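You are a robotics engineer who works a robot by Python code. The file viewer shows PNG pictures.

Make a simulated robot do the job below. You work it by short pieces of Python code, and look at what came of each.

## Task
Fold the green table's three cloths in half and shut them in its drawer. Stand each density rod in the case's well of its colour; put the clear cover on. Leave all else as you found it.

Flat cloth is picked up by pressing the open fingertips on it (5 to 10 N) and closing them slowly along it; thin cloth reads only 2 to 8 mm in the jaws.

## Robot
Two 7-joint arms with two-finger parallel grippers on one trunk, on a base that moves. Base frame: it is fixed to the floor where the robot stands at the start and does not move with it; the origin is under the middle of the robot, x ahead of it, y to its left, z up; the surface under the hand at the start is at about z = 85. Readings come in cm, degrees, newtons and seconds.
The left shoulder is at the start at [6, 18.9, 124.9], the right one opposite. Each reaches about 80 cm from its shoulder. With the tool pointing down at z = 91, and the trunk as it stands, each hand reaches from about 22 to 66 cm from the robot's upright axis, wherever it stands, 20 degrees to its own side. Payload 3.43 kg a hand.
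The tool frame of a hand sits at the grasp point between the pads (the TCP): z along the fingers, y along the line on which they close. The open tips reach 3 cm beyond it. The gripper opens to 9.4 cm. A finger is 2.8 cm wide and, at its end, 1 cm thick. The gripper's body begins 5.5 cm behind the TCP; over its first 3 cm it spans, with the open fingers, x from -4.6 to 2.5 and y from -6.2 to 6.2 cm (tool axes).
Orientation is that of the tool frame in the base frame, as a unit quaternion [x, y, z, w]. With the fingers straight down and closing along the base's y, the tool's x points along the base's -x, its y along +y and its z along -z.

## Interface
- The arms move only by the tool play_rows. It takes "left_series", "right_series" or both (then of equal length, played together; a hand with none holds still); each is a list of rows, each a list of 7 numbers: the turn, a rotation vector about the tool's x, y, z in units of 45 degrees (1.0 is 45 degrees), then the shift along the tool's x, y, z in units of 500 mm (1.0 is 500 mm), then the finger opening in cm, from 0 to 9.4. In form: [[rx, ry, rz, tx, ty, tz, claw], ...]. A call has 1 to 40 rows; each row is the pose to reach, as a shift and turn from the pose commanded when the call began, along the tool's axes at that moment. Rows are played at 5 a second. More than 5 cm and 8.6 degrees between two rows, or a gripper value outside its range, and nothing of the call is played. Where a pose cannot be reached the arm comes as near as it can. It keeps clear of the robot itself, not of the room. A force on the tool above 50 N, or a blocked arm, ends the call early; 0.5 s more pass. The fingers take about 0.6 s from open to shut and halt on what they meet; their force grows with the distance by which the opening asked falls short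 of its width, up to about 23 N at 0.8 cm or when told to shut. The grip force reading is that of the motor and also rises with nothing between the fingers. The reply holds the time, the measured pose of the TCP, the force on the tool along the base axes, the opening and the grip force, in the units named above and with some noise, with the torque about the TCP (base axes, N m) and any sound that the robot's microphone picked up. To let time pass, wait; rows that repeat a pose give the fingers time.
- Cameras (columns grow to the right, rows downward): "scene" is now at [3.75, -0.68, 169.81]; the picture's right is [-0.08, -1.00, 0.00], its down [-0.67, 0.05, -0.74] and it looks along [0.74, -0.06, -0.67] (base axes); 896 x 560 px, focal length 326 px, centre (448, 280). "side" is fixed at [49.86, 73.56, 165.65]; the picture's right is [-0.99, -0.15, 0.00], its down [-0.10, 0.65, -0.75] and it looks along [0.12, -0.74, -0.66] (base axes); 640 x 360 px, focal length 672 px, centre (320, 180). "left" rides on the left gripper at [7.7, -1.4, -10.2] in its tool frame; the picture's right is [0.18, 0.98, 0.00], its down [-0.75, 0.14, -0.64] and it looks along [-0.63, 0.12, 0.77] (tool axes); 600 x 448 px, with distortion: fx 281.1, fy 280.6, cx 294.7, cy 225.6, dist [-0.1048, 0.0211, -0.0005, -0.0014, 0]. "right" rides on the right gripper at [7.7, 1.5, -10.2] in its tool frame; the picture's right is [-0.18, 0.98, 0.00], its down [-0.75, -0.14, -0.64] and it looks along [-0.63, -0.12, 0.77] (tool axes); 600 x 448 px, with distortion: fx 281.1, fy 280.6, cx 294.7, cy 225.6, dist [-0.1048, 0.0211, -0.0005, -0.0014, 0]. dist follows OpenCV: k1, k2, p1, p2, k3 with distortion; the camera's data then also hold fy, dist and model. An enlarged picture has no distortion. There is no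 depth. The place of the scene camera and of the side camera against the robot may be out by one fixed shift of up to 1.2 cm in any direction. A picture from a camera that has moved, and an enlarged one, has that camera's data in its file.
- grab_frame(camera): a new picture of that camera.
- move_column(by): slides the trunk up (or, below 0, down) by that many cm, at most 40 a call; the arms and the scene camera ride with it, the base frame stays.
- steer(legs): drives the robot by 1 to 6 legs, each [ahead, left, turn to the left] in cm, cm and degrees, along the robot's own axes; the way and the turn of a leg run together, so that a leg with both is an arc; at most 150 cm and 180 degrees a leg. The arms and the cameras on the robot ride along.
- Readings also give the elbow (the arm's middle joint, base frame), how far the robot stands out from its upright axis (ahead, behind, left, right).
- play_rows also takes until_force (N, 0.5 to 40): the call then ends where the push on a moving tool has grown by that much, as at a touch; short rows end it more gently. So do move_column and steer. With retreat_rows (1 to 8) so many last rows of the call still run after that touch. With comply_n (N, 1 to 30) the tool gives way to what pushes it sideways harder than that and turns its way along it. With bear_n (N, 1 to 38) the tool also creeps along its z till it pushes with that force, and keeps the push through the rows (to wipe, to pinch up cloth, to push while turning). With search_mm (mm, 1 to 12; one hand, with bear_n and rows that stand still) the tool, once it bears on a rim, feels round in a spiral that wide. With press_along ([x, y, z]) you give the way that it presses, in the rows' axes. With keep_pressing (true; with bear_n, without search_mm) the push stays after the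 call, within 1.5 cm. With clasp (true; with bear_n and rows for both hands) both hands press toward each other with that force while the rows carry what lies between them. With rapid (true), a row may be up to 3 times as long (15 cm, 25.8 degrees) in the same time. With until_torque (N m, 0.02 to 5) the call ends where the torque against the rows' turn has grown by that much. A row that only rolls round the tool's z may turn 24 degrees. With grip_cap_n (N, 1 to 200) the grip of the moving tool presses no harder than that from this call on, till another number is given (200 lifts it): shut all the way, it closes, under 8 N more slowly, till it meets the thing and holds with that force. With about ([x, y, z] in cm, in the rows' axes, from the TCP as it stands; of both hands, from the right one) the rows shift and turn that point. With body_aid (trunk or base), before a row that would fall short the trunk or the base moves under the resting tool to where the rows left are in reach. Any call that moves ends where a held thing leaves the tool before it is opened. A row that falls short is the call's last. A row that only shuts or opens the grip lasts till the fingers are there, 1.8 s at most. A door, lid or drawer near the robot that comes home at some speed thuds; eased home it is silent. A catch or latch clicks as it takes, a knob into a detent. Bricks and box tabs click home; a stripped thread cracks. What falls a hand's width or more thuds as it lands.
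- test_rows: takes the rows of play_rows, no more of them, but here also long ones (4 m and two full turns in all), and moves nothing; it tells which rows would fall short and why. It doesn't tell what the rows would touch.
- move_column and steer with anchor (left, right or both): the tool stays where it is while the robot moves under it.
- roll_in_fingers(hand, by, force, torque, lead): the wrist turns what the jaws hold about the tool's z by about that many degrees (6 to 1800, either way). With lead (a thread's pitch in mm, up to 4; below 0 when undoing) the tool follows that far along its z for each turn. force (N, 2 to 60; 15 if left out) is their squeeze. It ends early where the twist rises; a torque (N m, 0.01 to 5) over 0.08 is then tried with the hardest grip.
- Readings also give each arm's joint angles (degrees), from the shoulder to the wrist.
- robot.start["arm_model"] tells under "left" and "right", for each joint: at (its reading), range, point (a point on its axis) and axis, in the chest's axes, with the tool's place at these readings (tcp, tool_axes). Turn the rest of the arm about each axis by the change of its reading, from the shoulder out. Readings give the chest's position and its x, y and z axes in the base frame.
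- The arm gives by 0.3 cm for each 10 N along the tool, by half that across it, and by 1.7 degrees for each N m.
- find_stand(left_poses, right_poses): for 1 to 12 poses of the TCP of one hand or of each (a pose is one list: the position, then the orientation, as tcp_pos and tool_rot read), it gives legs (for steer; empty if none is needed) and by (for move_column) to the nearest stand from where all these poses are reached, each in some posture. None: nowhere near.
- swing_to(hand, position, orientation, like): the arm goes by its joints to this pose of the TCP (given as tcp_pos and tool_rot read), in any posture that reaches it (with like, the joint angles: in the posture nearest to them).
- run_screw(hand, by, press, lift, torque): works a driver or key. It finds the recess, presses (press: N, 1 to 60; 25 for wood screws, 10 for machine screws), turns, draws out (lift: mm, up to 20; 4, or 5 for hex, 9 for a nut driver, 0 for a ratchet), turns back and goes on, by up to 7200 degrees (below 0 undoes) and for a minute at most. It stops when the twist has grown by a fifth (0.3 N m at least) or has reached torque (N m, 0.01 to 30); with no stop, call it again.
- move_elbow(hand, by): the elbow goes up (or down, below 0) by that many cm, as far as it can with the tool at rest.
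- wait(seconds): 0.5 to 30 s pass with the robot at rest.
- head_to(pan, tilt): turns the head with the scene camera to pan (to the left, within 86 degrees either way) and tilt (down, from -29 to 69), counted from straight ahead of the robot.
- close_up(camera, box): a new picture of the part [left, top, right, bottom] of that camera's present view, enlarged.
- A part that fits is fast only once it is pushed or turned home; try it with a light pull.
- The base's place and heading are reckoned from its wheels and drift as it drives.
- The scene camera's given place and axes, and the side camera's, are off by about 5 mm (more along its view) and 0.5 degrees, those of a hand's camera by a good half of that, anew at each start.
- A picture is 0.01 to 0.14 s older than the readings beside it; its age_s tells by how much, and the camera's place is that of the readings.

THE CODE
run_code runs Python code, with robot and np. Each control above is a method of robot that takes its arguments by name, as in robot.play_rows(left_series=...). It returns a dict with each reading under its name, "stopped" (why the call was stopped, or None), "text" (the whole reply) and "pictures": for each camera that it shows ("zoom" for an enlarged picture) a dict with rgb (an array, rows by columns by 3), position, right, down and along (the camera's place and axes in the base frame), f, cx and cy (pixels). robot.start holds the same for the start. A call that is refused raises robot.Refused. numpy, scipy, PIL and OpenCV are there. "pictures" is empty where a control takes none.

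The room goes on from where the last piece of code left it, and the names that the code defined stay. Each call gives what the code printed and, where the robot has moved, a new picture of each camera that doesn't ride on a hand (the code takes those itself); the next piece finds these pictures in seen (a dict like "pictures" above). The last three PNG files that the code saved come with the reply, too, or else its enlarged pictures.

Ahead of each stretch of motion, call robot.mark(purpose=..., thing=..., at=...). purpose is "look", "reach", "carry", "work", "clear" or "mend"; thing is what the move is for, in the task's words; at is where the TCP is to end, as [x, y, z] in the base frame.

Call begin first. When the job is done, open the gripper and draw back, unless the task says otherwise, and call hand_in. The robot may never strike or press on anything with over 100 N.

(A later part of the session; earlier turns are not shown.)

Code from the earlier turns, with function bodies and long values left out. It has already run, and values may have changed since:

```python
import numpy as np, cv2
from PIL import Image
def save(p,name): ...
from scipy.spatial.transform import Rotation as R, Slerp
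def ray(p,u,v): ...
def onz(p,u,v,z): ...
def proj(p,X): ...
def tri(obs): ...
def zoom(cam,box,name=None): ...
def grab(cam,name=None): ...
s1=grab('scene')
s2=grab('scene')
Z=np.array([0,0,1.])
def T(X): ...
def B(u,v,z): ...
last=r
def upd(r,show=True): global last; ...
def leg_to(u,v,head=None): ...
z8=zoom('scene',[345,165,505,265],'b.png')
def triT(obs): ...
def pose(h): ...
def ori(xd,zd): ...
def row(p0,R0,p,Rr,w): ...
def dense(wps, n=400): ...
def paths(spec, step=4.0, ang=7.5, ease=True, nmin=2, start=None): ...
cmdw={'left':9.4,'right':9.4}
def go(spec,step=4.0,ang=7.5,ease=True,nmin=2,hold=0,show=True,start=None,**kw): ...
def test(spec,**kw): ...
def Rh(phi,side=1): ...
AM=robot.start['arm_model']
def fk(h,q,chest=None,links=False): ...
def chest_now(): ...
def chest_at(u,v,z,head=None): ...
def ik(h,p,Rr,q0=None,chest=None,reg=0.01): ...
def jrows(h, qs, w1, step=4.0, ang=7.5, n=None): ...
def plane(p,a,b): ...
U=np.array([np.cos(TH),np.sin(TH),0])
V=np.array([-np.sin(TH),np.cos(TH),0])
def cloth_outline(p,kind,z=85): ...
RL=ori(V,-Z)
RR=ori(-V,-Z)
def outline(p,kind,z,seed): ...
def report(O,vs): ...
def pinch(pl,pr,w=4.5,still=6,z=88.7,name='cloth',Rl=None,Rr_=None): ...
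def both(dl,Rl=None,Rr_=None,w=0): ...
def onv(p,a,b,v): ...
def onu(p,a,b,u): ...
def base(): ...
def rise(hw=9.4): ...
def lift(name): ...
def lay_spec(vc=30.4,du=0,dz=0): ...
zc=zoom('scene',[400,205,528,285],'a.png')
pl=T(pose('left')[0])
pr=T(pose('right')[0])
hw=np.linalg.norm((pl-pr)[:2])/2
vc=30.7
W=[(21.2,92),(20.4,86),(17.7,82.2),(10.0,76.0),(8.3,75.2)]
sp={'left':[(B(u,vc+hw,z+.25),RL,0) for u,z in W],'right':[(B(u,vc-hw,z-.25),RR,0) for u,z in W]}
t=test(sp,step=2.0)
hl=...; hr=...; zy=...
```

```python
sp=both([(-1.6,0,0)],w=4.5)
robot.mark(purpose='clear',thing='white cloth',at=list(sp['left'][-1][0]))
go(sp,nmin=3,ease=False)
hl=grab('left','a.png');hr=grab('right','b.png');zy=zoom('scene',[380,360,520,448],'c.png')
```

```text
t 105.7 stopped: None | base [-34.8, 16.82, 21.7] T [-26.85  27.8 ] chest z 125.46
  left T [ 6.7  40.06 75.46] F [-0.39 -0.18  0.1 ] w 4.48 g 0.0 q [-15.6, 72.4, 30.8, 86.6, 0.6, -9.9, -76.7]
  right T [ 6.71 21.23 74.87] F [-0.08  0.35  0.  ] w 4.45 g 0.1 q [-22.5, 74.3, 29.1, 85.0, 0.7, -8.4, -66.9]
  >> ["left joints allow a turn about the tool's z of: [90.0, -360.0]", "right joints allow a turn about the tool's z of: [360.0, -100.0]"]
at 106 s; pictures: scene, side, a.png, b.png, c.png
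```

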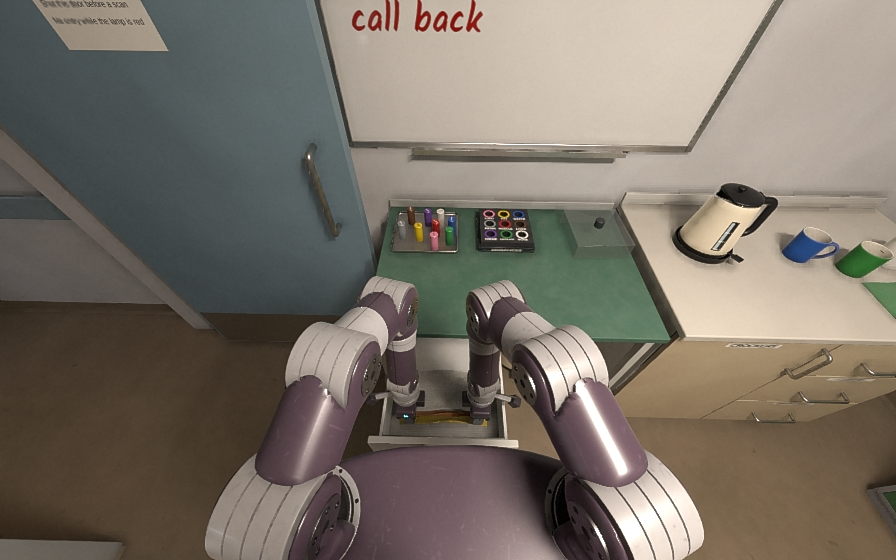

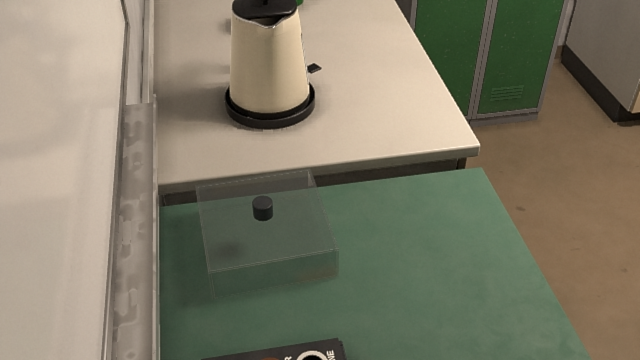

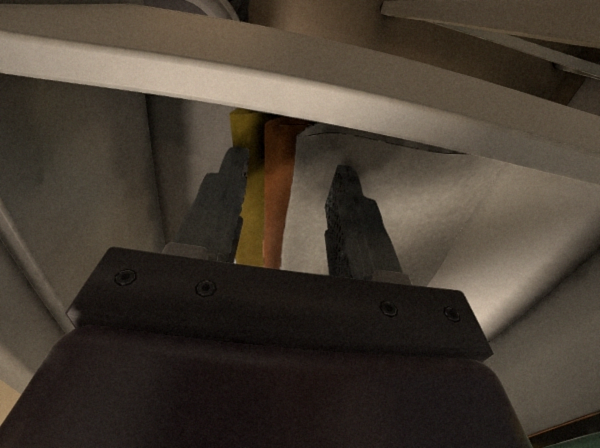

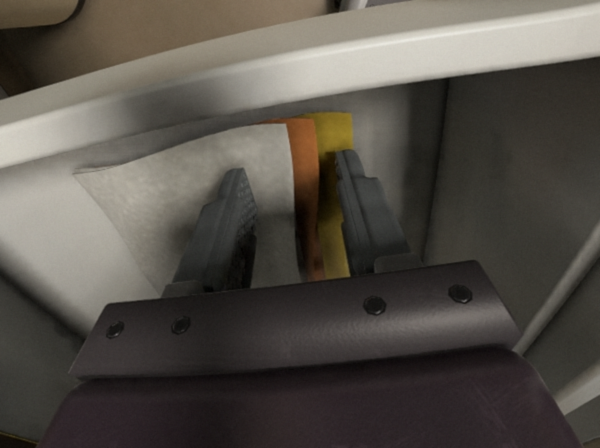

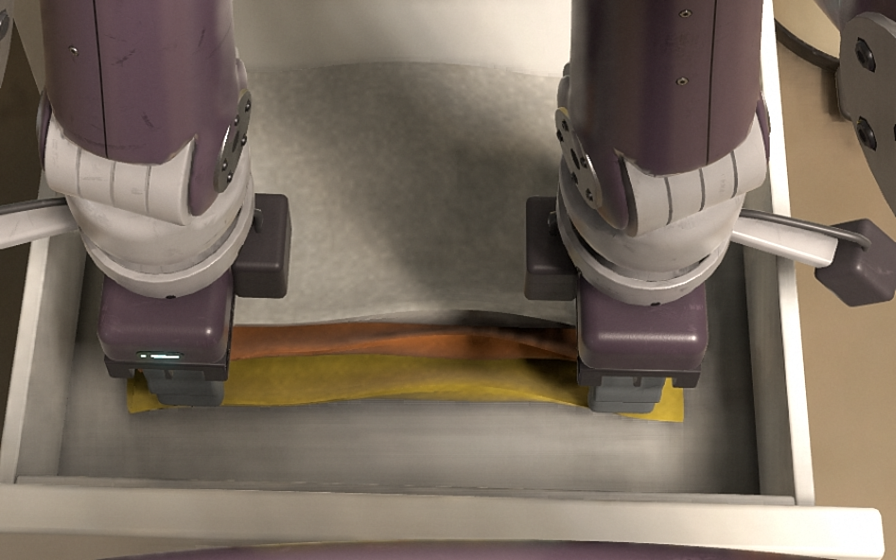

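```python
def tip(u,v,z,phi):
    Rr=Rh(phi);return (B(u,v,z)-3*Rr.apply([0,0,1]),Rr,0)
pl=T(pose('left')[0]);pr=T(pose('right')[0])
up=[(B(6.7,pl[1],81),RL,4.5),(B(4.5,38.5,88),RL,2),(B(-3,36,88),RL,0),(B(-7.3,34,85.5),RL,0),(B(-7.3,34,81),RL,0)]
push=[tip(5,34,78,75),tip(15,34,78,60),tip(25.5,34,78,45)]
test({'left':up});test({'left':up+push})
```

```text
10 rows: every row is in reach
18 rows: every row is in reach
at 106 s; pictures: scene, side
```

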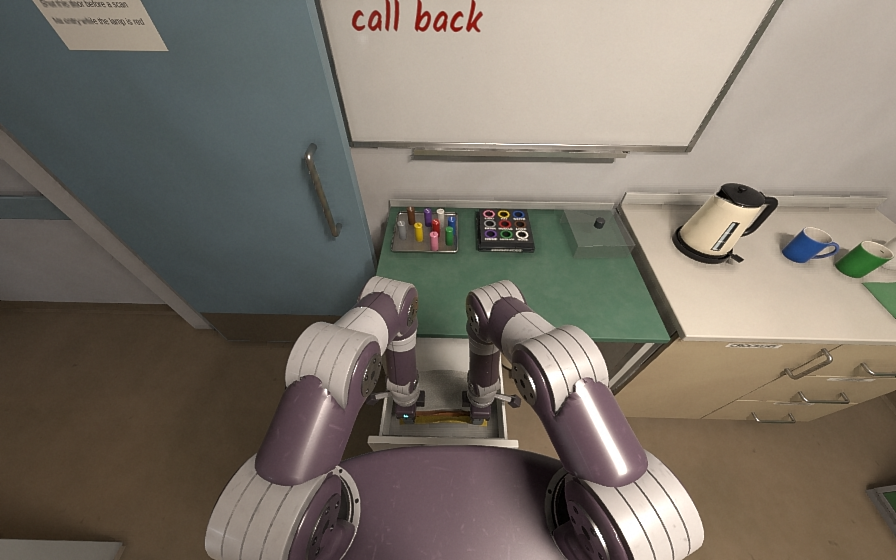

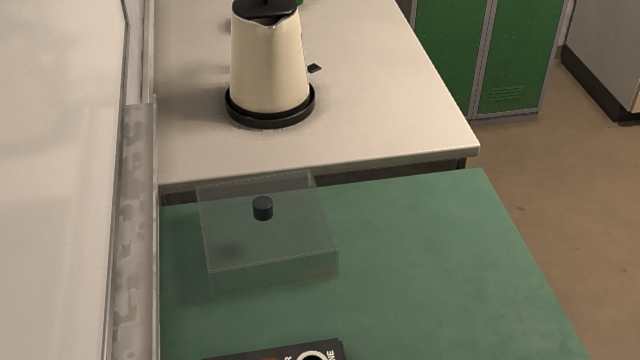

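```python
upR=[(B(6.7,pr[1],81),RR,4.5),(B(7.5,19,88),RR,4.5),(B(9,14,95),RR,4.5),(B(10.5,8,101),RR,4.5),(B(11,4,103),RR,4.5)]
sp={'left':up,'right':upR};t=test(sp)
if 'every row' in t['text']:
    robot.mark(purpose='reach',thing='drawer',at=list(up[-1][0]))
    go(sp,step=3.5)
    hl=grab('left','a.png');hr=grab('right','b.png');zy=zoom('scene',[360,335,540,448],'c.png')
```

```text
12 rows: every row is in reach
t 110.0 stopped: None | base [-34.8, 16.82, 21.7] T [-26.85  27.8 ] chest z 125.78
  left T [-7.28 34.   81.  ] F [-0.41  0.04  0.  ] w 0.0 g 16.7 q [-44.5, 59.4, 42.8, 105.5, 0.0, -27.9, -47.0]
  right T [ 10.89   3.87 102.96] F [-0.18  0.39  0.2 ] w 4.45 g 0.0 q [11.2, 25.5, 20.8, 117.6, 0.5, 15.9, -99.9]
  >> ["left joints allow a turn about the tool's z of: [120.0, -210.0]", "right joints allow a turn about the tool's z of: [270.0, -70.0]"]
at 110 s; pictures: scene, side, a.png, b.png, c.png
```

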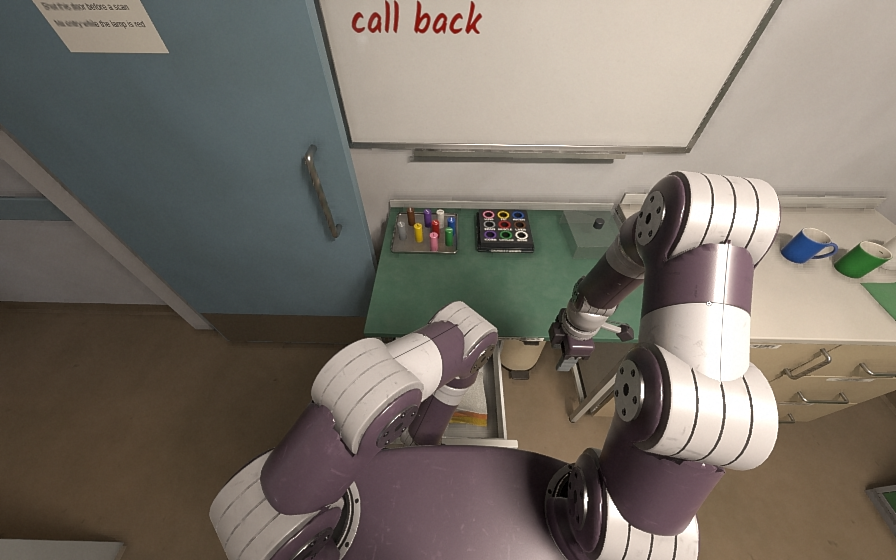

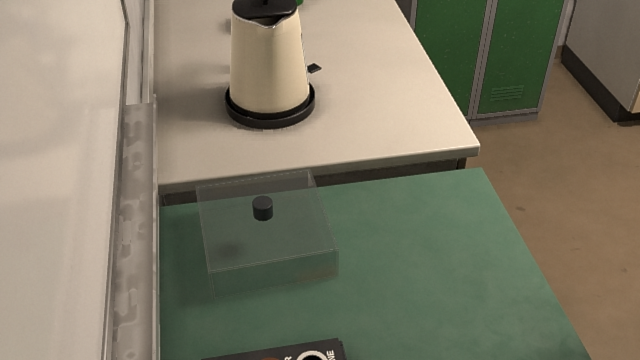

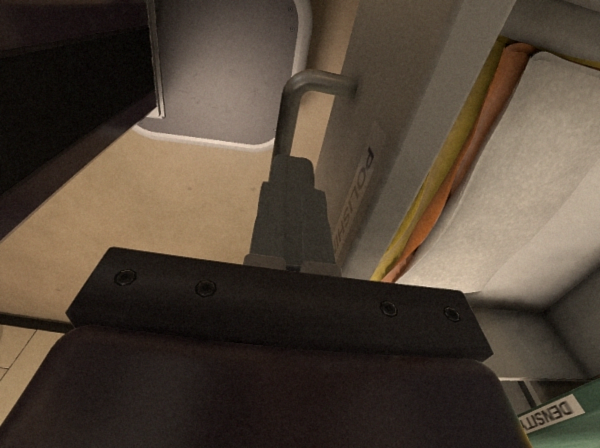

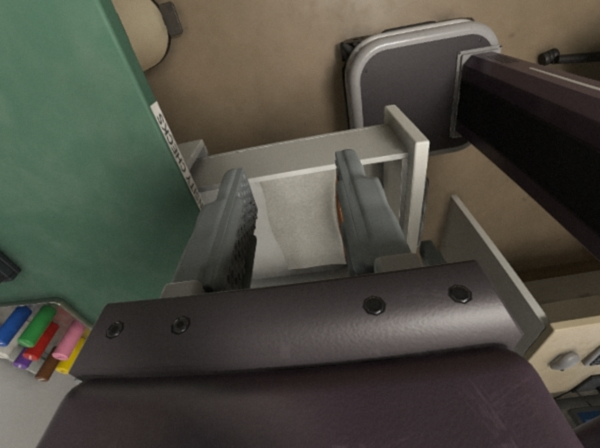

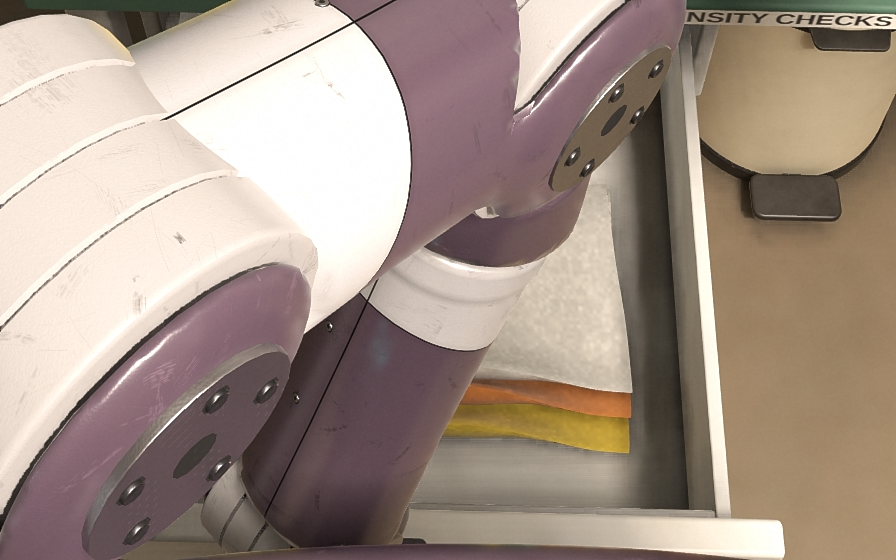

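```python
robot.mark(purpose='work',thing='drawer',at=list(tip(24.6,34,78,45)[0]))
go({'left':[tip(-5,34,78,88),tip(5,34,78,75),tip(14,34,78,59),tip(21.8,34,78,45)]},step=1.7)
hl=grab('left','a.png')
if not last['stopped']:
    go({'left':[tip(27,34,78,45)]},step=0.4,ease=False,until_force=9)
    p,Rr=pose('left');print('tip',T(p+3*Rr.apply([0,0,1])))
    hl=grab('left','b.png');hr=grab('right','c.png')
```

```text
t 114.0 stopped: None | base [-34.8, 16.82, 21.7] T [-26.85  27.8 ] chest z 125.77
  left T [19.65 34.11 80.  ] F [-4.06 -0.32 -1.5 ] w 0.0 g 16.0 q [-27.6, 74.2, 34.0, 79.0, 23.7, -51.4, -86.2]
  right T [ 10.9    3.92 102.96] F [ 0.01  0.32 -0.1 ] w 4.45 g 0.0 q [11.2, 25.5, 20.9, 117.6, 0.5, 15.8, -100.0]
  >> ["left joints allow a turn about the tool's z of: [80.0, -260.0]"]
t 116.8 stopped: stopped in row 12 (left hand): the force on the tool changed by as much as was asked; the commanded pose now lies on the row's line, as far along as the tool got | base [-34.79, 16.83, 21.7] T [-26.84  27.81] chest z 125.77
  left T [22.95 34.02 80.06] F [-1.95 -0.67 -0.3 ] w 0.0 g 16.1 q [-25.0, 75.8, 30.8, 75.1, 22.8, -46.3, -88.8]
  right T [ 10.94   3.89 102.94] F [-0.38  0.14  0.  ] w 4.45 g 0.1 q [11.2, 25.5, 20.8, 117.6, 0.5, 15.9, -99.9]
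  >> ["left joints allow a turn about the tool's z of: [80.0, -270.0]", 'heard: click', "stopped in row 12 (left hand): the force on the tool changed by as much as was asked; the commanded pose now lies on the row's line, as far along as the tool got"]
tip [25.06 34.01 77.93]
at 117 s; pictures: scene, side, a.png, b.png, c.png
```

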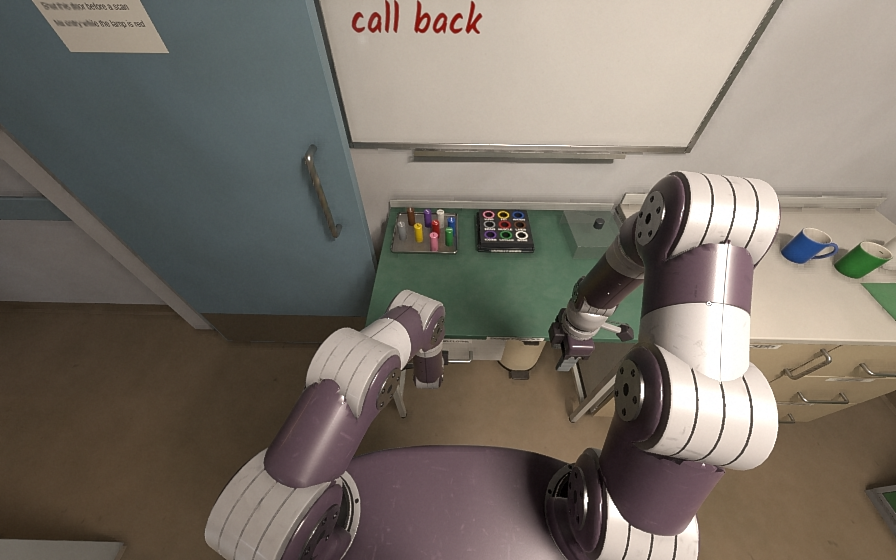

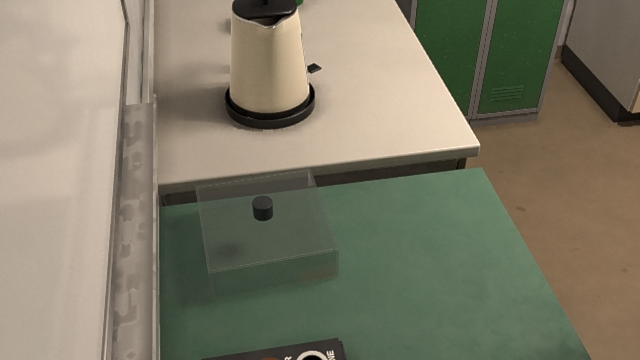

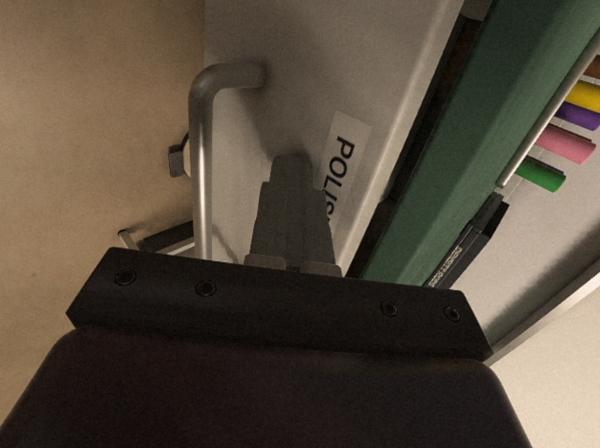

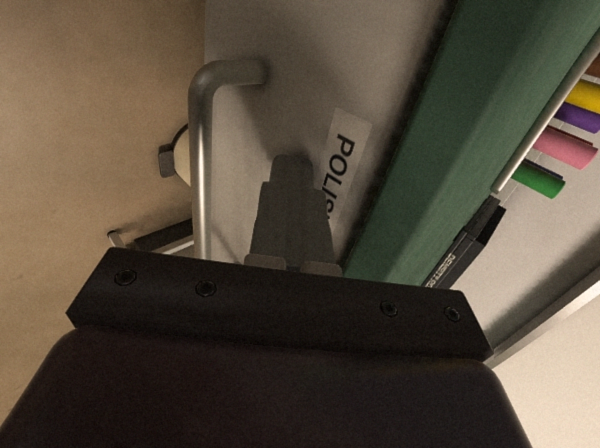

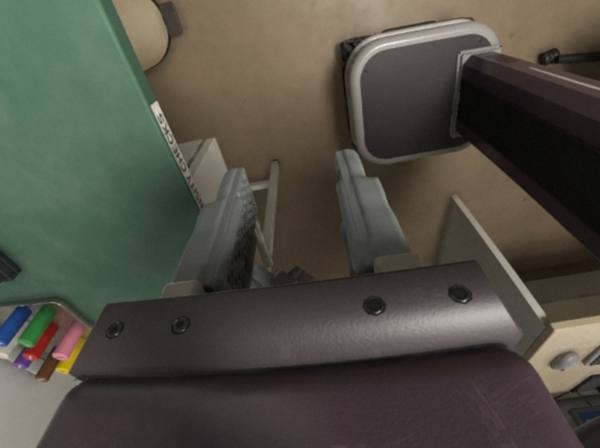

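```python
zr=zoom('scene',[380,198,476,258],'a.png')
zw=zoom('scene',[460,198,556,258],'b.png')
zk=zoom('scene',[550,198,646,258],'c.png')
```

```text
at 117 s; pictures: a.png, b.png, c.png
```

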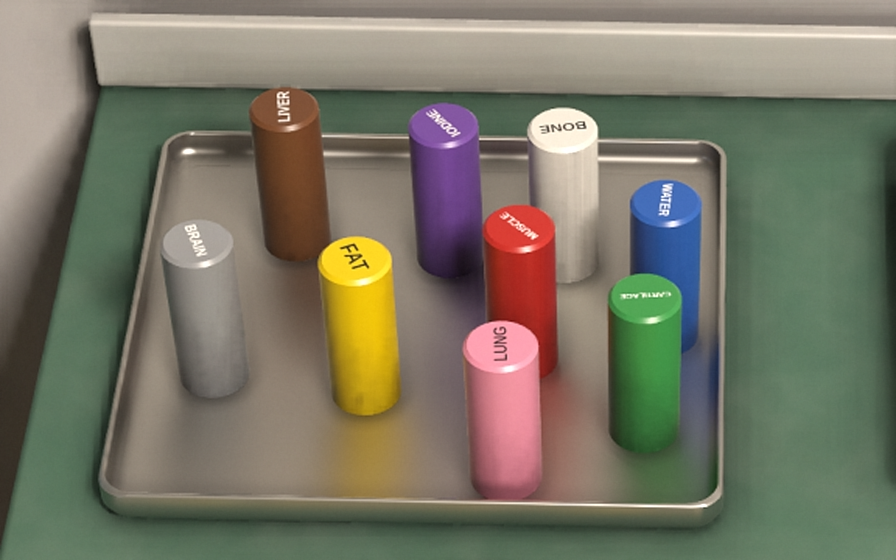

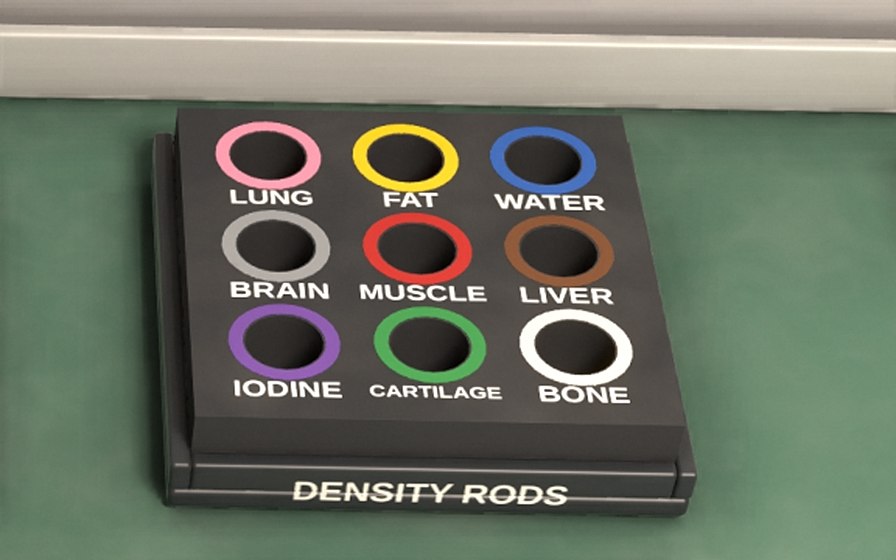

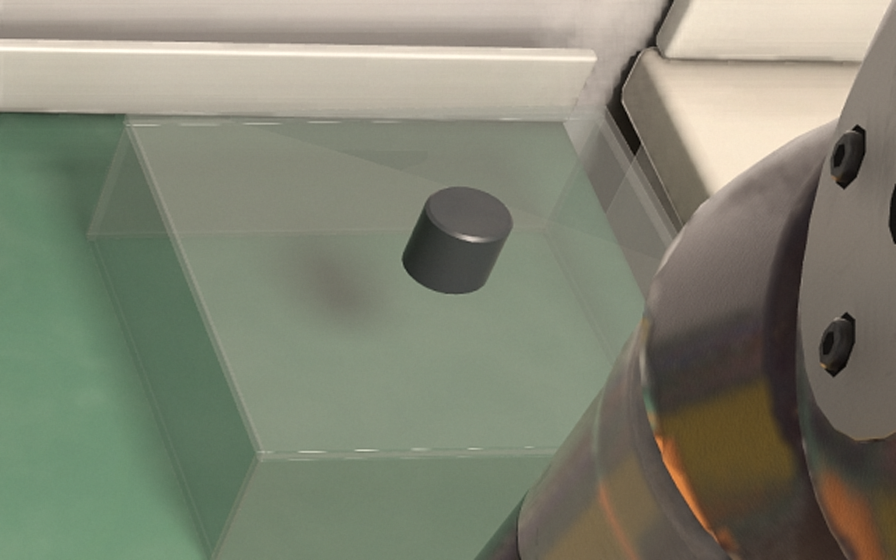

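```python
b=T(onz(zr,366,391,85.2));print('fat base',b,'top',onu(zr,355,261,b[0]))
b=T(onz(zr,214,373,85.2));print('brain base',b,'top',onu(zr,197,244,b[0]))
b=T(onz(zr,644,428,85.2));print('cart base',b,'top',onu(zr,645,299,b[0]))
tops={'brown':(285,110),'purple':(444,126),'white':(563,131),'blue':(666,204),'red':(520,230),'grey':(197,244),'yellow':(355,261),'green':(645,299),'pink':(501,347)}
tops8={'brown':(142,151),'purple':(233,160),'white':(301,161),'blue':(356,200),'red':(270,215),'grey':(85,224),'yellow':(174,233),'green':(339,251),'pink':(254,278)}
for k in tops: print(k,T(onz(zr,*tops[k],92.2)),T(onz(z8,*tops8[k],92.2)))
print('dia',np.linalg.norm(onz(zr,318,261,92.2)-onz(zr,392,261,92.2)))
wp={'pink':(268,155),'yellow':(405,158),'blue':(543,160),'grey':(276,246),'red':(417,248),'brown':(559,251),'purple':(284,342),'green':(430,344),'white':(576,347)}
b=T(onz(zw,172,505,85));print('case base',b,T(onz(zw,686,516,85)))
for z in [89,90,91]:
    print(z,[T(onz(zw,*q,z))[:2] for q in [(191,418),(686,426),(177,109),(622,116)]])
for k in wp: print(k,T(onz(zw,*wp[k],89.7)))
print('hole',np.linalg.norm(onz(zw,378,248,89.7)-onz(zw,457,249,89.7)),'ring',np.linalg.norm(onz(zw,362,248,89.7)-onz(zw,472,249,89.7)))
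print('back edge',T(onz(zw,100,98,85)), 'strip top',T(onz(zw,100,28,89)))
```

```text
fat base [66.28 41.17 85.2 ] top [66.28 41.13 92.02]
brain base [67.19 47.42 85.2 ] top [67.19 47.36 91.96]
cart base [64.4  29.91 85.2 ] top [64.4  29.88 91.97]
brown [75.25 44.71 92.2 ] [75.87 44.62 92.2 ]
purple [74.38 38.2  92.2 ] [74.81 38.07 92.2 ]
white [74.17 33.4  92.2 ] [74.69 33.28 92.2 ]
blue [69.74 29.18 92.2 ] [70.21 29.07 92.2 ]
red [68.04 34.83 92.2 ] [68.53 34.79 92.2 ]
grey [66.91 47.3  92.2 ] [67.53 47.2  92.2 ]
yellow [66.06 41.1  92.2 ] [66.56 41.03 92.2 ]
green [64.14 29.87 92.2 ] [64.64 29.76 92.2 ]
pink [61.31 35.21 92.2 ] [61.81 35.11 92.2 ]
dia 2.852247834130553
case base [60.54 19.08 85.  ] [60.41 -0.9  85.  ]
89 [array([61.24, 18.62]), array([61.25, -0.22]), array([80.06, 18.47]), array([80.04, -0.23])]
90 [array([60.18, 18.73]), array([60.19,  0.13]), array([78.77, 18.59]), array([78.75,  0.12])]
91 [array([59.12, 18.85]), array([59.14,  0.48]), array([77.48, 18.71]), array([77.46,  0.47])]
pink [76.22 14.92 89.7 ]
yellow [76.16  9.3  89.7 ]
blue [76.17  3.64 89.7 ]
grey [70.51 14.91 89.7 ]
red [70.53  9.29 89.7 ]
brown [70.48  3.65 89.7 ]
purple [64.84 14.93 89.7 ]
green [64.86  9.28 89.7 ]
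white [64.83  3.65 89.7 ]
hole 3.147902961923664 ring 4.385413470434712
back edge [85.92 21.39 85.  ] strip top [85.59 21.61 89.  ]
at 117 s; pictures: none, as the robot has not moved
```

```python
zg=zoom('scene',[400,125,640,275],'a.png')
zs=zoom('side',[80,80,260,181],'b.png')
im=Image.fromarray(s1['rgb']).crop((660,250,820,350)).resize((960,600),Image.BICUBIC);im.save('c.png')
```

```text
at 117 s; pictures: a.png, b.png, c.png
```

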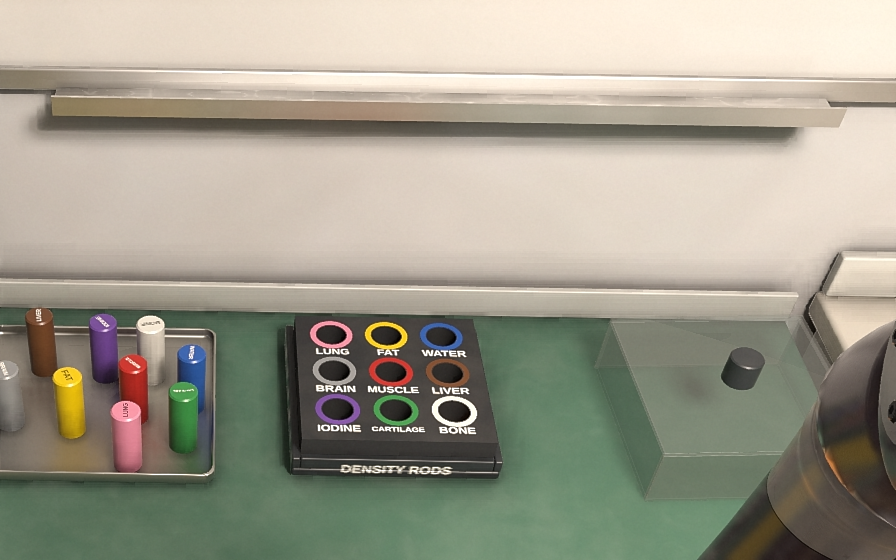

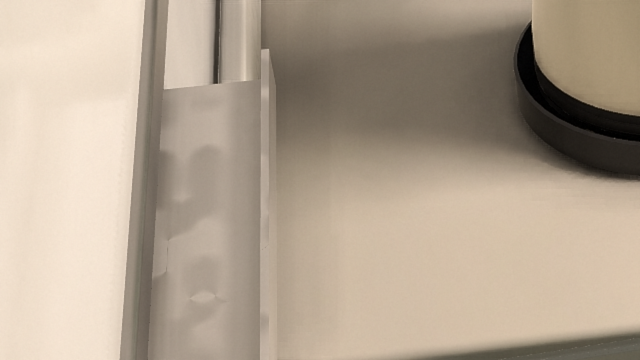

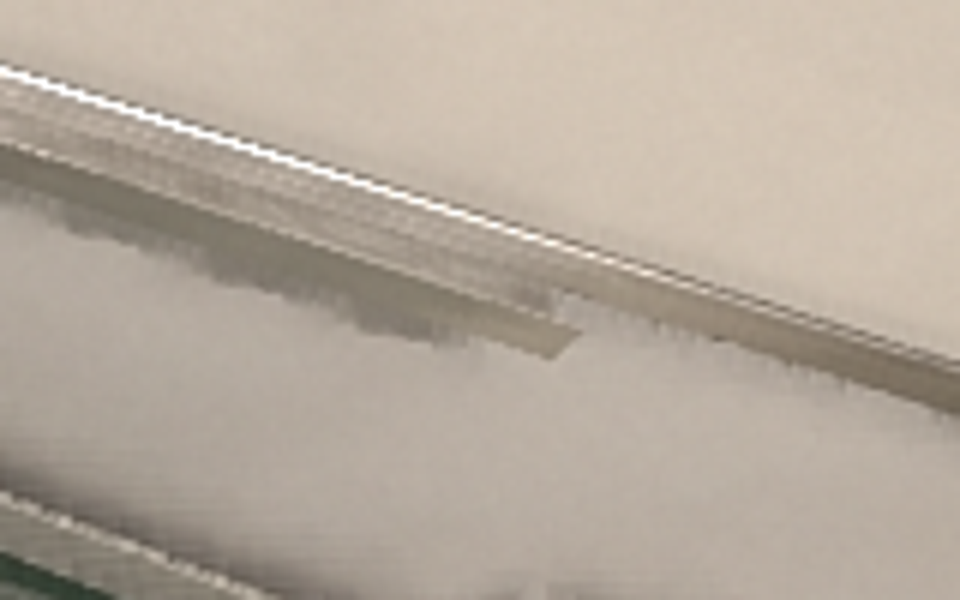

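```python
print('right end top',triT([(zg,845,107),(zs,268,50)]),triT([(zg,845,107),(s1,660+582/6,250+333/6)]))
print('right end bottom',triT([(zg,838,127),(s1,660+556/6,250+360/6)]))
print('left end',triT([(zg,52,96),(s2,704,136)]),onu(zg,52,96,81))
print('board frame',onu(zg,400,75,86.5),onu(zg,400,95,86.5))
```

```text
right end top (array([ 79.19, -28.62, 113.66]), [0.11, 0.11]) (array([ 80.05, -30.01, 112.59]), [0.89, 0.89])
right end bottom (array([ 81.29, -30.76, 110.  ]), [0.79, 0.79])
left end (array([ 82.96,  42.28, 110.81]), [0.81, 0.81]) [ 81.    42.29 112.72]
board frame [ 86.5   10.02 112.24] [ 86.5    9.75 110.26]
at 117 s; pictures: none, as the robot has not moved
```

```python
tl=np.radians(20)
RT=ori(-U,np.sin(tl)*U-np.cos(tl)*Z);zT=RT.apply([0,0,1])
def tcp(G): return B(*G)-1.8*zT     # G: grip point on the pads, table frame
rods={k:T(onz(zr,*tops[k],92.1))[:2]-[0.8,0] for k in tops}
wells={k:T(onz(zw,*wp[k],89.6))[:2]-[0.8,0] for k in wp}
su,sv=14,8
ch=chest_at(su,sv,125.7)
for nm,D,zs_ in [('rod',rods,[91,101]),('well',wells,[92,101])]:
    for k in ['pink','blue','brown','grey','white']:
        print(nm,k,[(ik('left',tcp((*D[k],z)),RT,[0,50,15,75,0,20,0],ch)[0].round()) for z in zs_])
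print('bin pedal',T(onz(grab('scene'),519,378,3)))
qf,e,a=ik('left',tcp((*rods['pink'],99)),RT,[0,40,15,85,0,20,0],ch);print(qf,e)
p0,R0=pose('left')
q1,e,a=ik('left',p0+B(-5,0.8,4),Rh(49));print(q1)
rowsL=jrows('left',[q1,qf],4.4)
print(len(rowsL),robot.test_rows(left_series=rowsL)['text'])
for rw in rowsL:
    Rk=R0*R.from_rotvec(np.array(rw[:3])*np.pi/4);pk=p0+R0.apply(np.array(rw[3:6])*50)
    print(T(pk),'tip',T(pk+Rk.apply([0,rw[6]/2+1,3])),'body',T(pk+Rk.apply([-2,6,-5.5])))
```

```text
rod pink [array([ 14.,  46.,  27., 101., -21., -13.,   7.]), array([ 14.,   8.,  61.,  83.,  27.,  10., -40.])]
rod blue [array([  3.,  45.,  39.,  72.,  14.,   5., -17.]), array([ 3., 37., 22., 90.,  6., 10., -9.])]
rod brown [array([ 21.,  66.,  17.,  58.,  19.,  21., -38.]), array([ 21.,  53.,  14.,  67.,  15.,  28., -33.])]
rod grey [array([ 28.,  43.,  50.,  55.,  33.,  17., -58.]), array([ 28.,  35.,  32.,  77.,  27.,  20., -52.])]
rod white [array([  8.,  58.,  23.,  68.,  14.,  12., -21.]), array([  8.,  46.,  17.,  79.,   9.,  19., -16.])]
well pink [array([-14.,  63.,  17.,  62., -15.,  19.,  27.]), array([-14.,  52.,  14.,  70., -11.,  25.,  23.])]
well blue [array([-26.,  73.,  10.,  51., -17.,  30.,  40.]), array([-26.,  61.,   9.,  58., -15.,  35.,  37.])]
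well brown [array([-29.,  57.,  28.,  59., -27.,  21.,  53.]), array([-29.,  47.,  20.,  71., -22.,  26.,  47.])]
well grey [array([-16.,  45.,  41.,  63., -25.,  12.,  40.]), array([-16.,  38.,  25.,  81., -19.,  17.,  33.])]
well white [array([-32.,  40.,  52.,  56., -35.,  19.,  64.]), array([-32.,  33.,  35.,  76., -30.,  22.,  59.])]
bin pedal [48.57 -7.87  3.  ]
[ 14.17   7.87  67.53  76.47  28.82  10.   -41.81] 0.00048377300173471947
[-26.66  63.62  36.    89.43  21.64 -49.31 -84.82]
17 every row is in reach
[21.58 34.14 80.77] tip [24.42 34.12 79.34] body [22.11 32.11 88.89]
[18.84 34.74 82.11] tip [21.73 34.72 80.64] body [19.71 32.61 90.17]
[18.92 34.52 85.33] tip [22.   34.54 84.07] body [19.71 32.75 93.49]
[20.71 34.51 88.76] tip [24.   34.69 87.77] body [21.31 33.39 97.04]
[22.   35.69 91.56] tip [25.42 36.19 90.71] body [22.65 35.28 99.9 ]
[22.74 37.48 93.44] tip [26.2  38.34 92.61] body [ 23.54  37.72 101.78]
[23.11 39.51 94.77] tip [26.54 40.75 93.88] body [ 24.08  40.39 103.05]
[23.21 41.62 95.76] tip [26.55 43.23 94.75] body [ 24.32  43.13 103.93]
[23.1  43.74 96.54] tip [26.28 45.71 95.37] body [ 24.31  45.87 104.55]
[22.82 45.81 97.18] tip [25.79 48.1  95.82] body [ 24.05  48.57 105.  ]
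[22.39 47.81 97.75] tip [25.11 50.39 96.18] body [ 23.58  51.18 105.34]
[21.85 49.72 98.29] tip [24.27 52.55 96.48] body [ 22.92  53.69 105.59]
[21.21 51.54 98.82] tip [23.29 54.56 96.77] body [ 22.09  56.08 105.81]
[20.5  53.25 99.38] tip [22.21 56.4  97.07] body [ 21.1   58.34 106.01]
[19.72 54.87 99.98] tip [21.05 58.09 97.4 ] body [ 19.98  60.45 106.23]
[ 19.19  55.87 100.4 ] tip [20.25 59.1  97.65] body [ 19.19  61.75 106.38]
[ 18.93  56.32 100.6 ] tip [19.88 59.54 97.78] body [ 18.81  62.32 106.45]
at 117 s; pictures: scene, side
```

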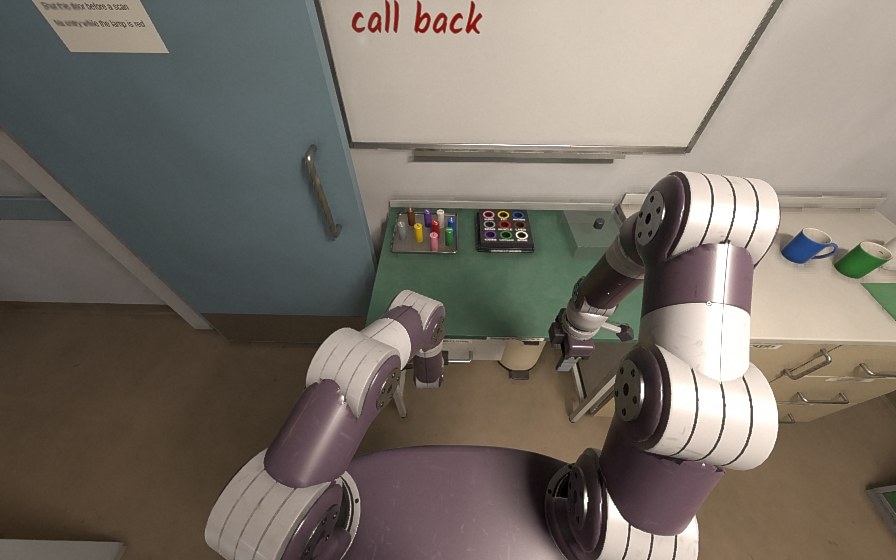

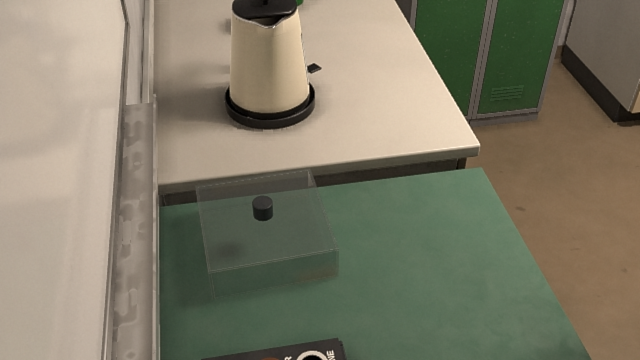

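```python
tl=np.radians(18)
def shoulder(h='left',chest=None):
    cp,cR=chest or chest_now();return cp+cR@np.array(AM[h]['point'][1])
def Rat(G,h='left',chest=None,dyaw=0):
    d=B(*G)-shoulder(h,chest);a=np.arctan2(d[1],d[0])+np.radians(dyaw);f=np.array([np.cos(a),np.sin(a),0])
    return ori(-f,np.sin(tl)*f-np.cos(tl)*Z)
GP=np.array([0,0,1.8])
def wpG(G,w,h='left',chest=None):
    Rr=Rat(G,h,chest);return (B(*G)-Rr.apply(GP),Rr,w)
def Gnow(h='left'):
    p,Rr=pose(h);return T(p+Rr.apply(GP))
su,sv=13,8
ch=chest_at(su,sv,125.7)
pf,Rf,_=wpG((*rods['pink'],98.5),4.4,chest=ch)
qf,e,a=ik('left',pf,Rf,[14,35,20,100,0,5,0],ch,reg=0.3);print(qf,e,a)
qf,e,a=ik('left',pf,Rf,qf,ch);print(qf,e,a)
p0,R0=pose('left')
q1,e,a=ik('left',p0+B(-5.5,0.8,4),Rh(49));print(q1)
rowsL=jrows('left',[q1,0.6*q1+0.4*qf+np.array([0,-3,0,5,0,0,0]),qf],4.4)
t=robot.test_rows(left_series=rowsL)['text'];print(len(rowsL),t)
for rw in rowsL[:8]:
    Rk=R0*R.from_rotvec(np.array(rw[:3])*np.pi/4);pk=p0+R0.apply(np.array(rw[3:6])*50)
    print(T(pk),'tip',T(pk+Rk.apply([0,rw[6]/2+1,3])))
```

```text
[ 11.34  34.35  23.48 104.46  -0.01  -0.16  -0.  ] 0.019022376010551796 0.04154653478052488
[ 11.34  34.43  23.31 104.65  -0.54  -0.3    0.54] 9.86888400448876e-05 0.0008645349880089101
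[-27.1   63.41  36.48  90.    21.75 -50.05 -84.33]
18 every row is in reach
[21.56 34.08 80.76] tip [24.41 34.05 79.34]
[18.86 34.59 82.2 ] tip [21.76 34.56 80.77]
[17.83 34.9  85.27] tip [20.89 34.95 83.94]
[18.21 35.86 86.71] tip [21.32 36.13 85.36]
[18.52 37.08 87.6 ] tip [21.62 37.59 86.16]
[18.8  38.39 88.34] tip [21.87 39.16 86.81]
[19.09 39.75 89.09] tip [22.08 40.79 87.44]
[19.44 41.13 89.95] tip [22.33 42.45 88.19]
at 117 s; pictures: scene, side
```

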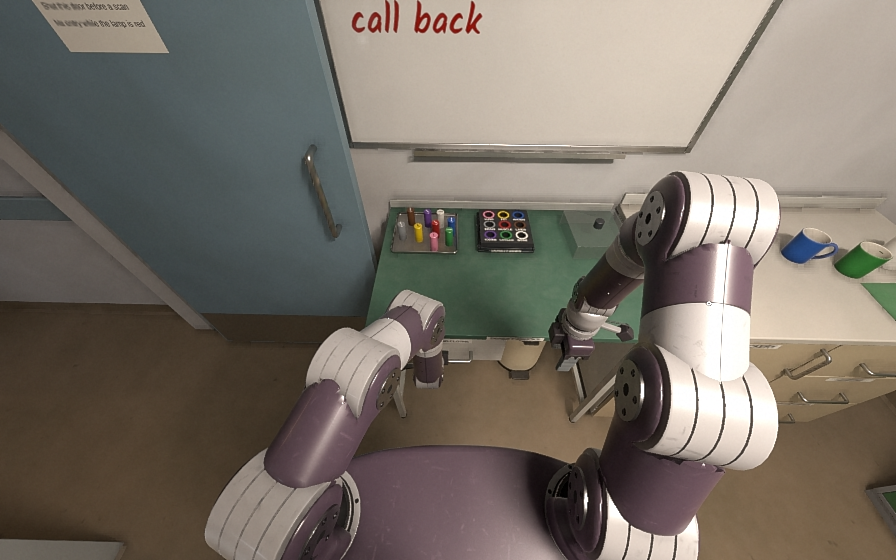

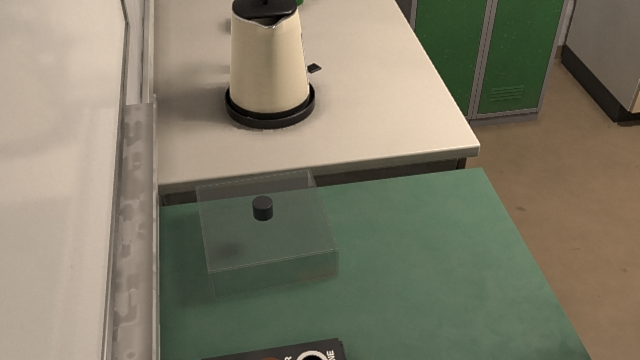

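```python
robot.mark(purpose='clear',thing='drawer',at=list(fk('left',qf)[0]))
upd(robot.play_rows(left_series=rowsL));cmdw['left']=4.4
zd=zoom('scene',[360,310,540,422],'c.png')
if not last['stopped']:
    robot.mark(purpose='reach',thing='pink density rod',at=list(B(*rods['pink'],93)))
    upd(robot.steer(legs=[leg_to(su,sv)]))
    hl=grab('left','a.png');hr=grab('right','b.png')
```

```text
t 121.0 stopped: None | base [-34.8, 16.82, 21.7] T [-26.85  27.8 ] chest z 125.92
  left T [ 19.97  56.24 100.08] F [-0.71 -0.48 -0.4 ] w 4.29 g 0.0 q [11.2, 33.2, 26.0, 103.1, 2.4, -0.5, -2.4]
  right T [ 10.93   4.   102.97] F [-0.19  0.07  0.2 ] w 4.45 g 0.1 q [11.2, 24.3, 23.3, 116.1, 0.5, 16.0, -100.0]
  >> ["left joints allow a turn about the tool's z of: [330.0, -330.0]"]
t 124.2 stopped: None | base [9.57, 12.15, 19.7] T [13.18  8.1 ] chest z 125.91
  left T [ 60.72  35.26 100.03] F [-0.24 -0.66  0.2 ] w 4.29 g 0.1 q [11.2, 33.1, 26.0, 103.2, 2.5, -0.6, -2.5]
  right T [ 50.06 -16.67 102.93] F [0.04 0.41 0.2 ] w 4.45 g 0.0 q [11.2, 24.3, 23.3, 116.1, 0.5, 16.1, -100.0]
at 124 s; pictures: scene, side, c.png, a.png, b.png
```

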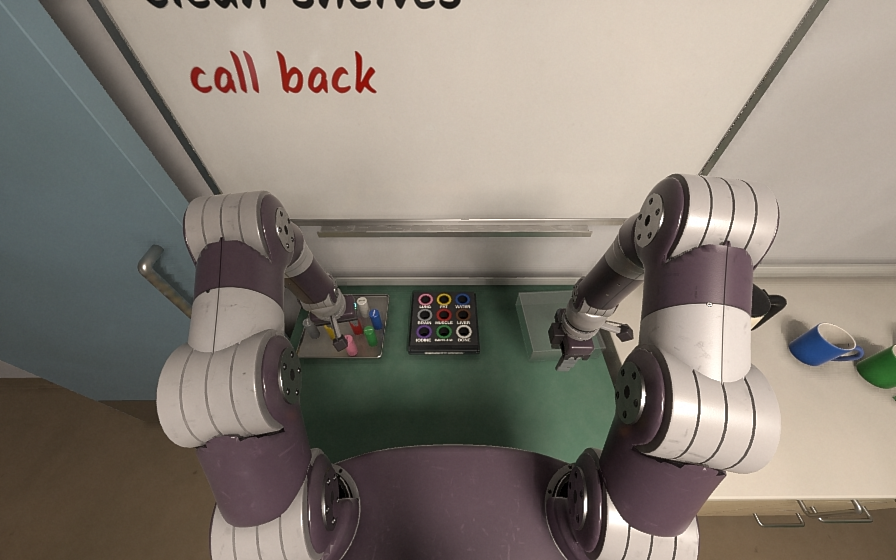

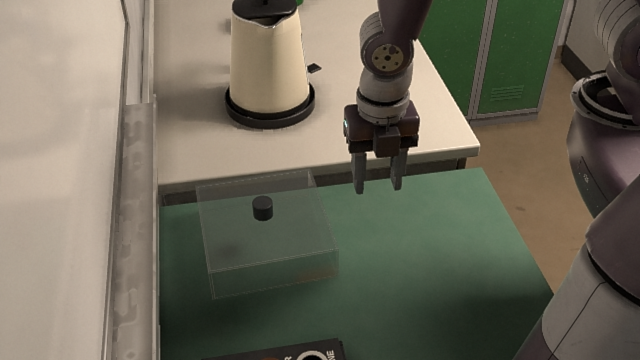

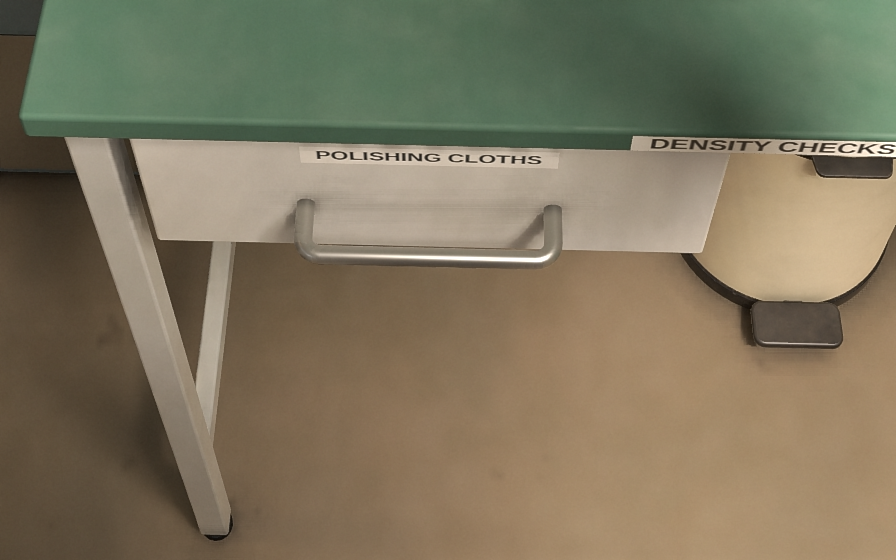

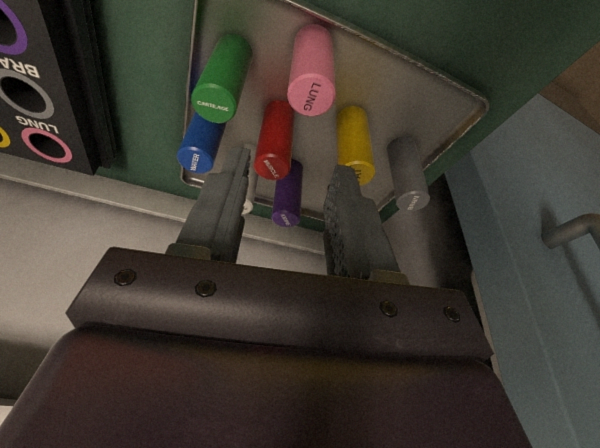

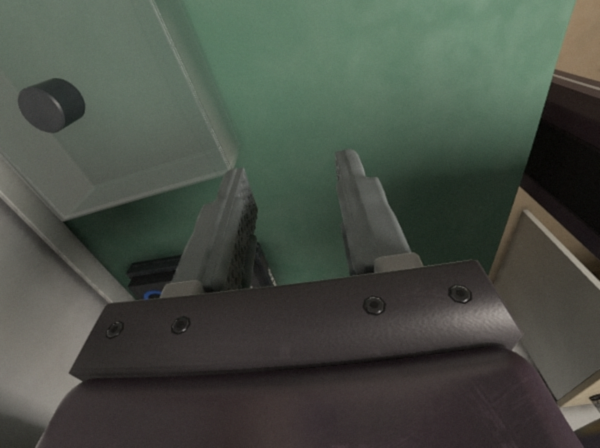

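```python
from scipy.ndimage import map_coordinates, gaussian_filter
from scipy.spatial import ConvexHull
def projN(p,X):
    X=np.atleast_2d(X)-p['position'];c=np.stack([X@p['right'],X@p['down'],X@p['along']],1)
    x,y=c[:,0]/c[:,2],c[:,1]/c[:,2]
    if p.get('dist') is not None:
        k1,k2,p1,p2,k3=p['dist']; r2=x*x+y*y; s=1+k1*r2+k2*r2*r2+k3*r2**3
        x,y=x*s+2*p1*x*y+p2*(r2+2*x*x), y*s+p1*(r2+2*y*y)+2*p2*x*y
    return np.stack([p['cx']+p['f']*x,p['cy']+p.get('fy',p['f'])*y],1)
def circ(u,v,z,r,n=72):
    a=np.linspace(0,2*np.pi,n,endpoint=False);return B(u,v,z)+r*(np.outer(np.cos(a),U)+np.outer(np.sin(a),V))
def zoom_at(cam,X,half=70,name=None):
    p=grab(cam);c=proj(p,X);H,W=p['rgb'].shape[:2];hw=half*W/H
    l=np.clip(c[0]-hw,0,W-2*hw);t=np.clip(c[1]-half,0,H-2*half)
    return zoom(cam,[l,t,l+2*hw,t+2*half],name)
def draw(p,curves,name,sc=1.5):
    im=cv2.resize(p['rgb'],None,fx=sc,fy=sc,interpolation=cv2.INTER_CUBIC)
    im=np.clip(255*(im/255.)**0.75,0,255).astype(np.uint8).copy()
    for c,col in curves:
        for q in c: cv2.circle(im,(int((q[0]+.5)*sc),int((q[1]+.5)*sc)),1,col,-1)
    Image.fromarray(im).save(name)
zp=zoom_at('left',B(*rods['pink'],89),60)
draw(zp,[(projN(zp,circ(*rods['pink'],92.3,1.4)),(0,255,255)),(projN(zp,circ(*rods['pink'],85.4,1.4)),(0,255,255))],'a.png')
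zw2=zoom('scene',[395,280,495,362],'b.png')
zg=zoom('scene',[300,205,620,255])
print({k:v for k,v in zp.items() if k!='rgb'})
```

```text
{'position': array([ 36.6 ,  47.44, 107.2 ]), 'right': array([-0.66,  0.75, -0.06]), 'down': array([0.37, 0.39, 0.84]), 'along': array([ 0.66,  0.53, -0.53]), 'f': 939.9, 'cx': 268.5, 'cy': 736.3, 'age_s': 0.036}
at 124 s; pictures: a.png, b.png
```

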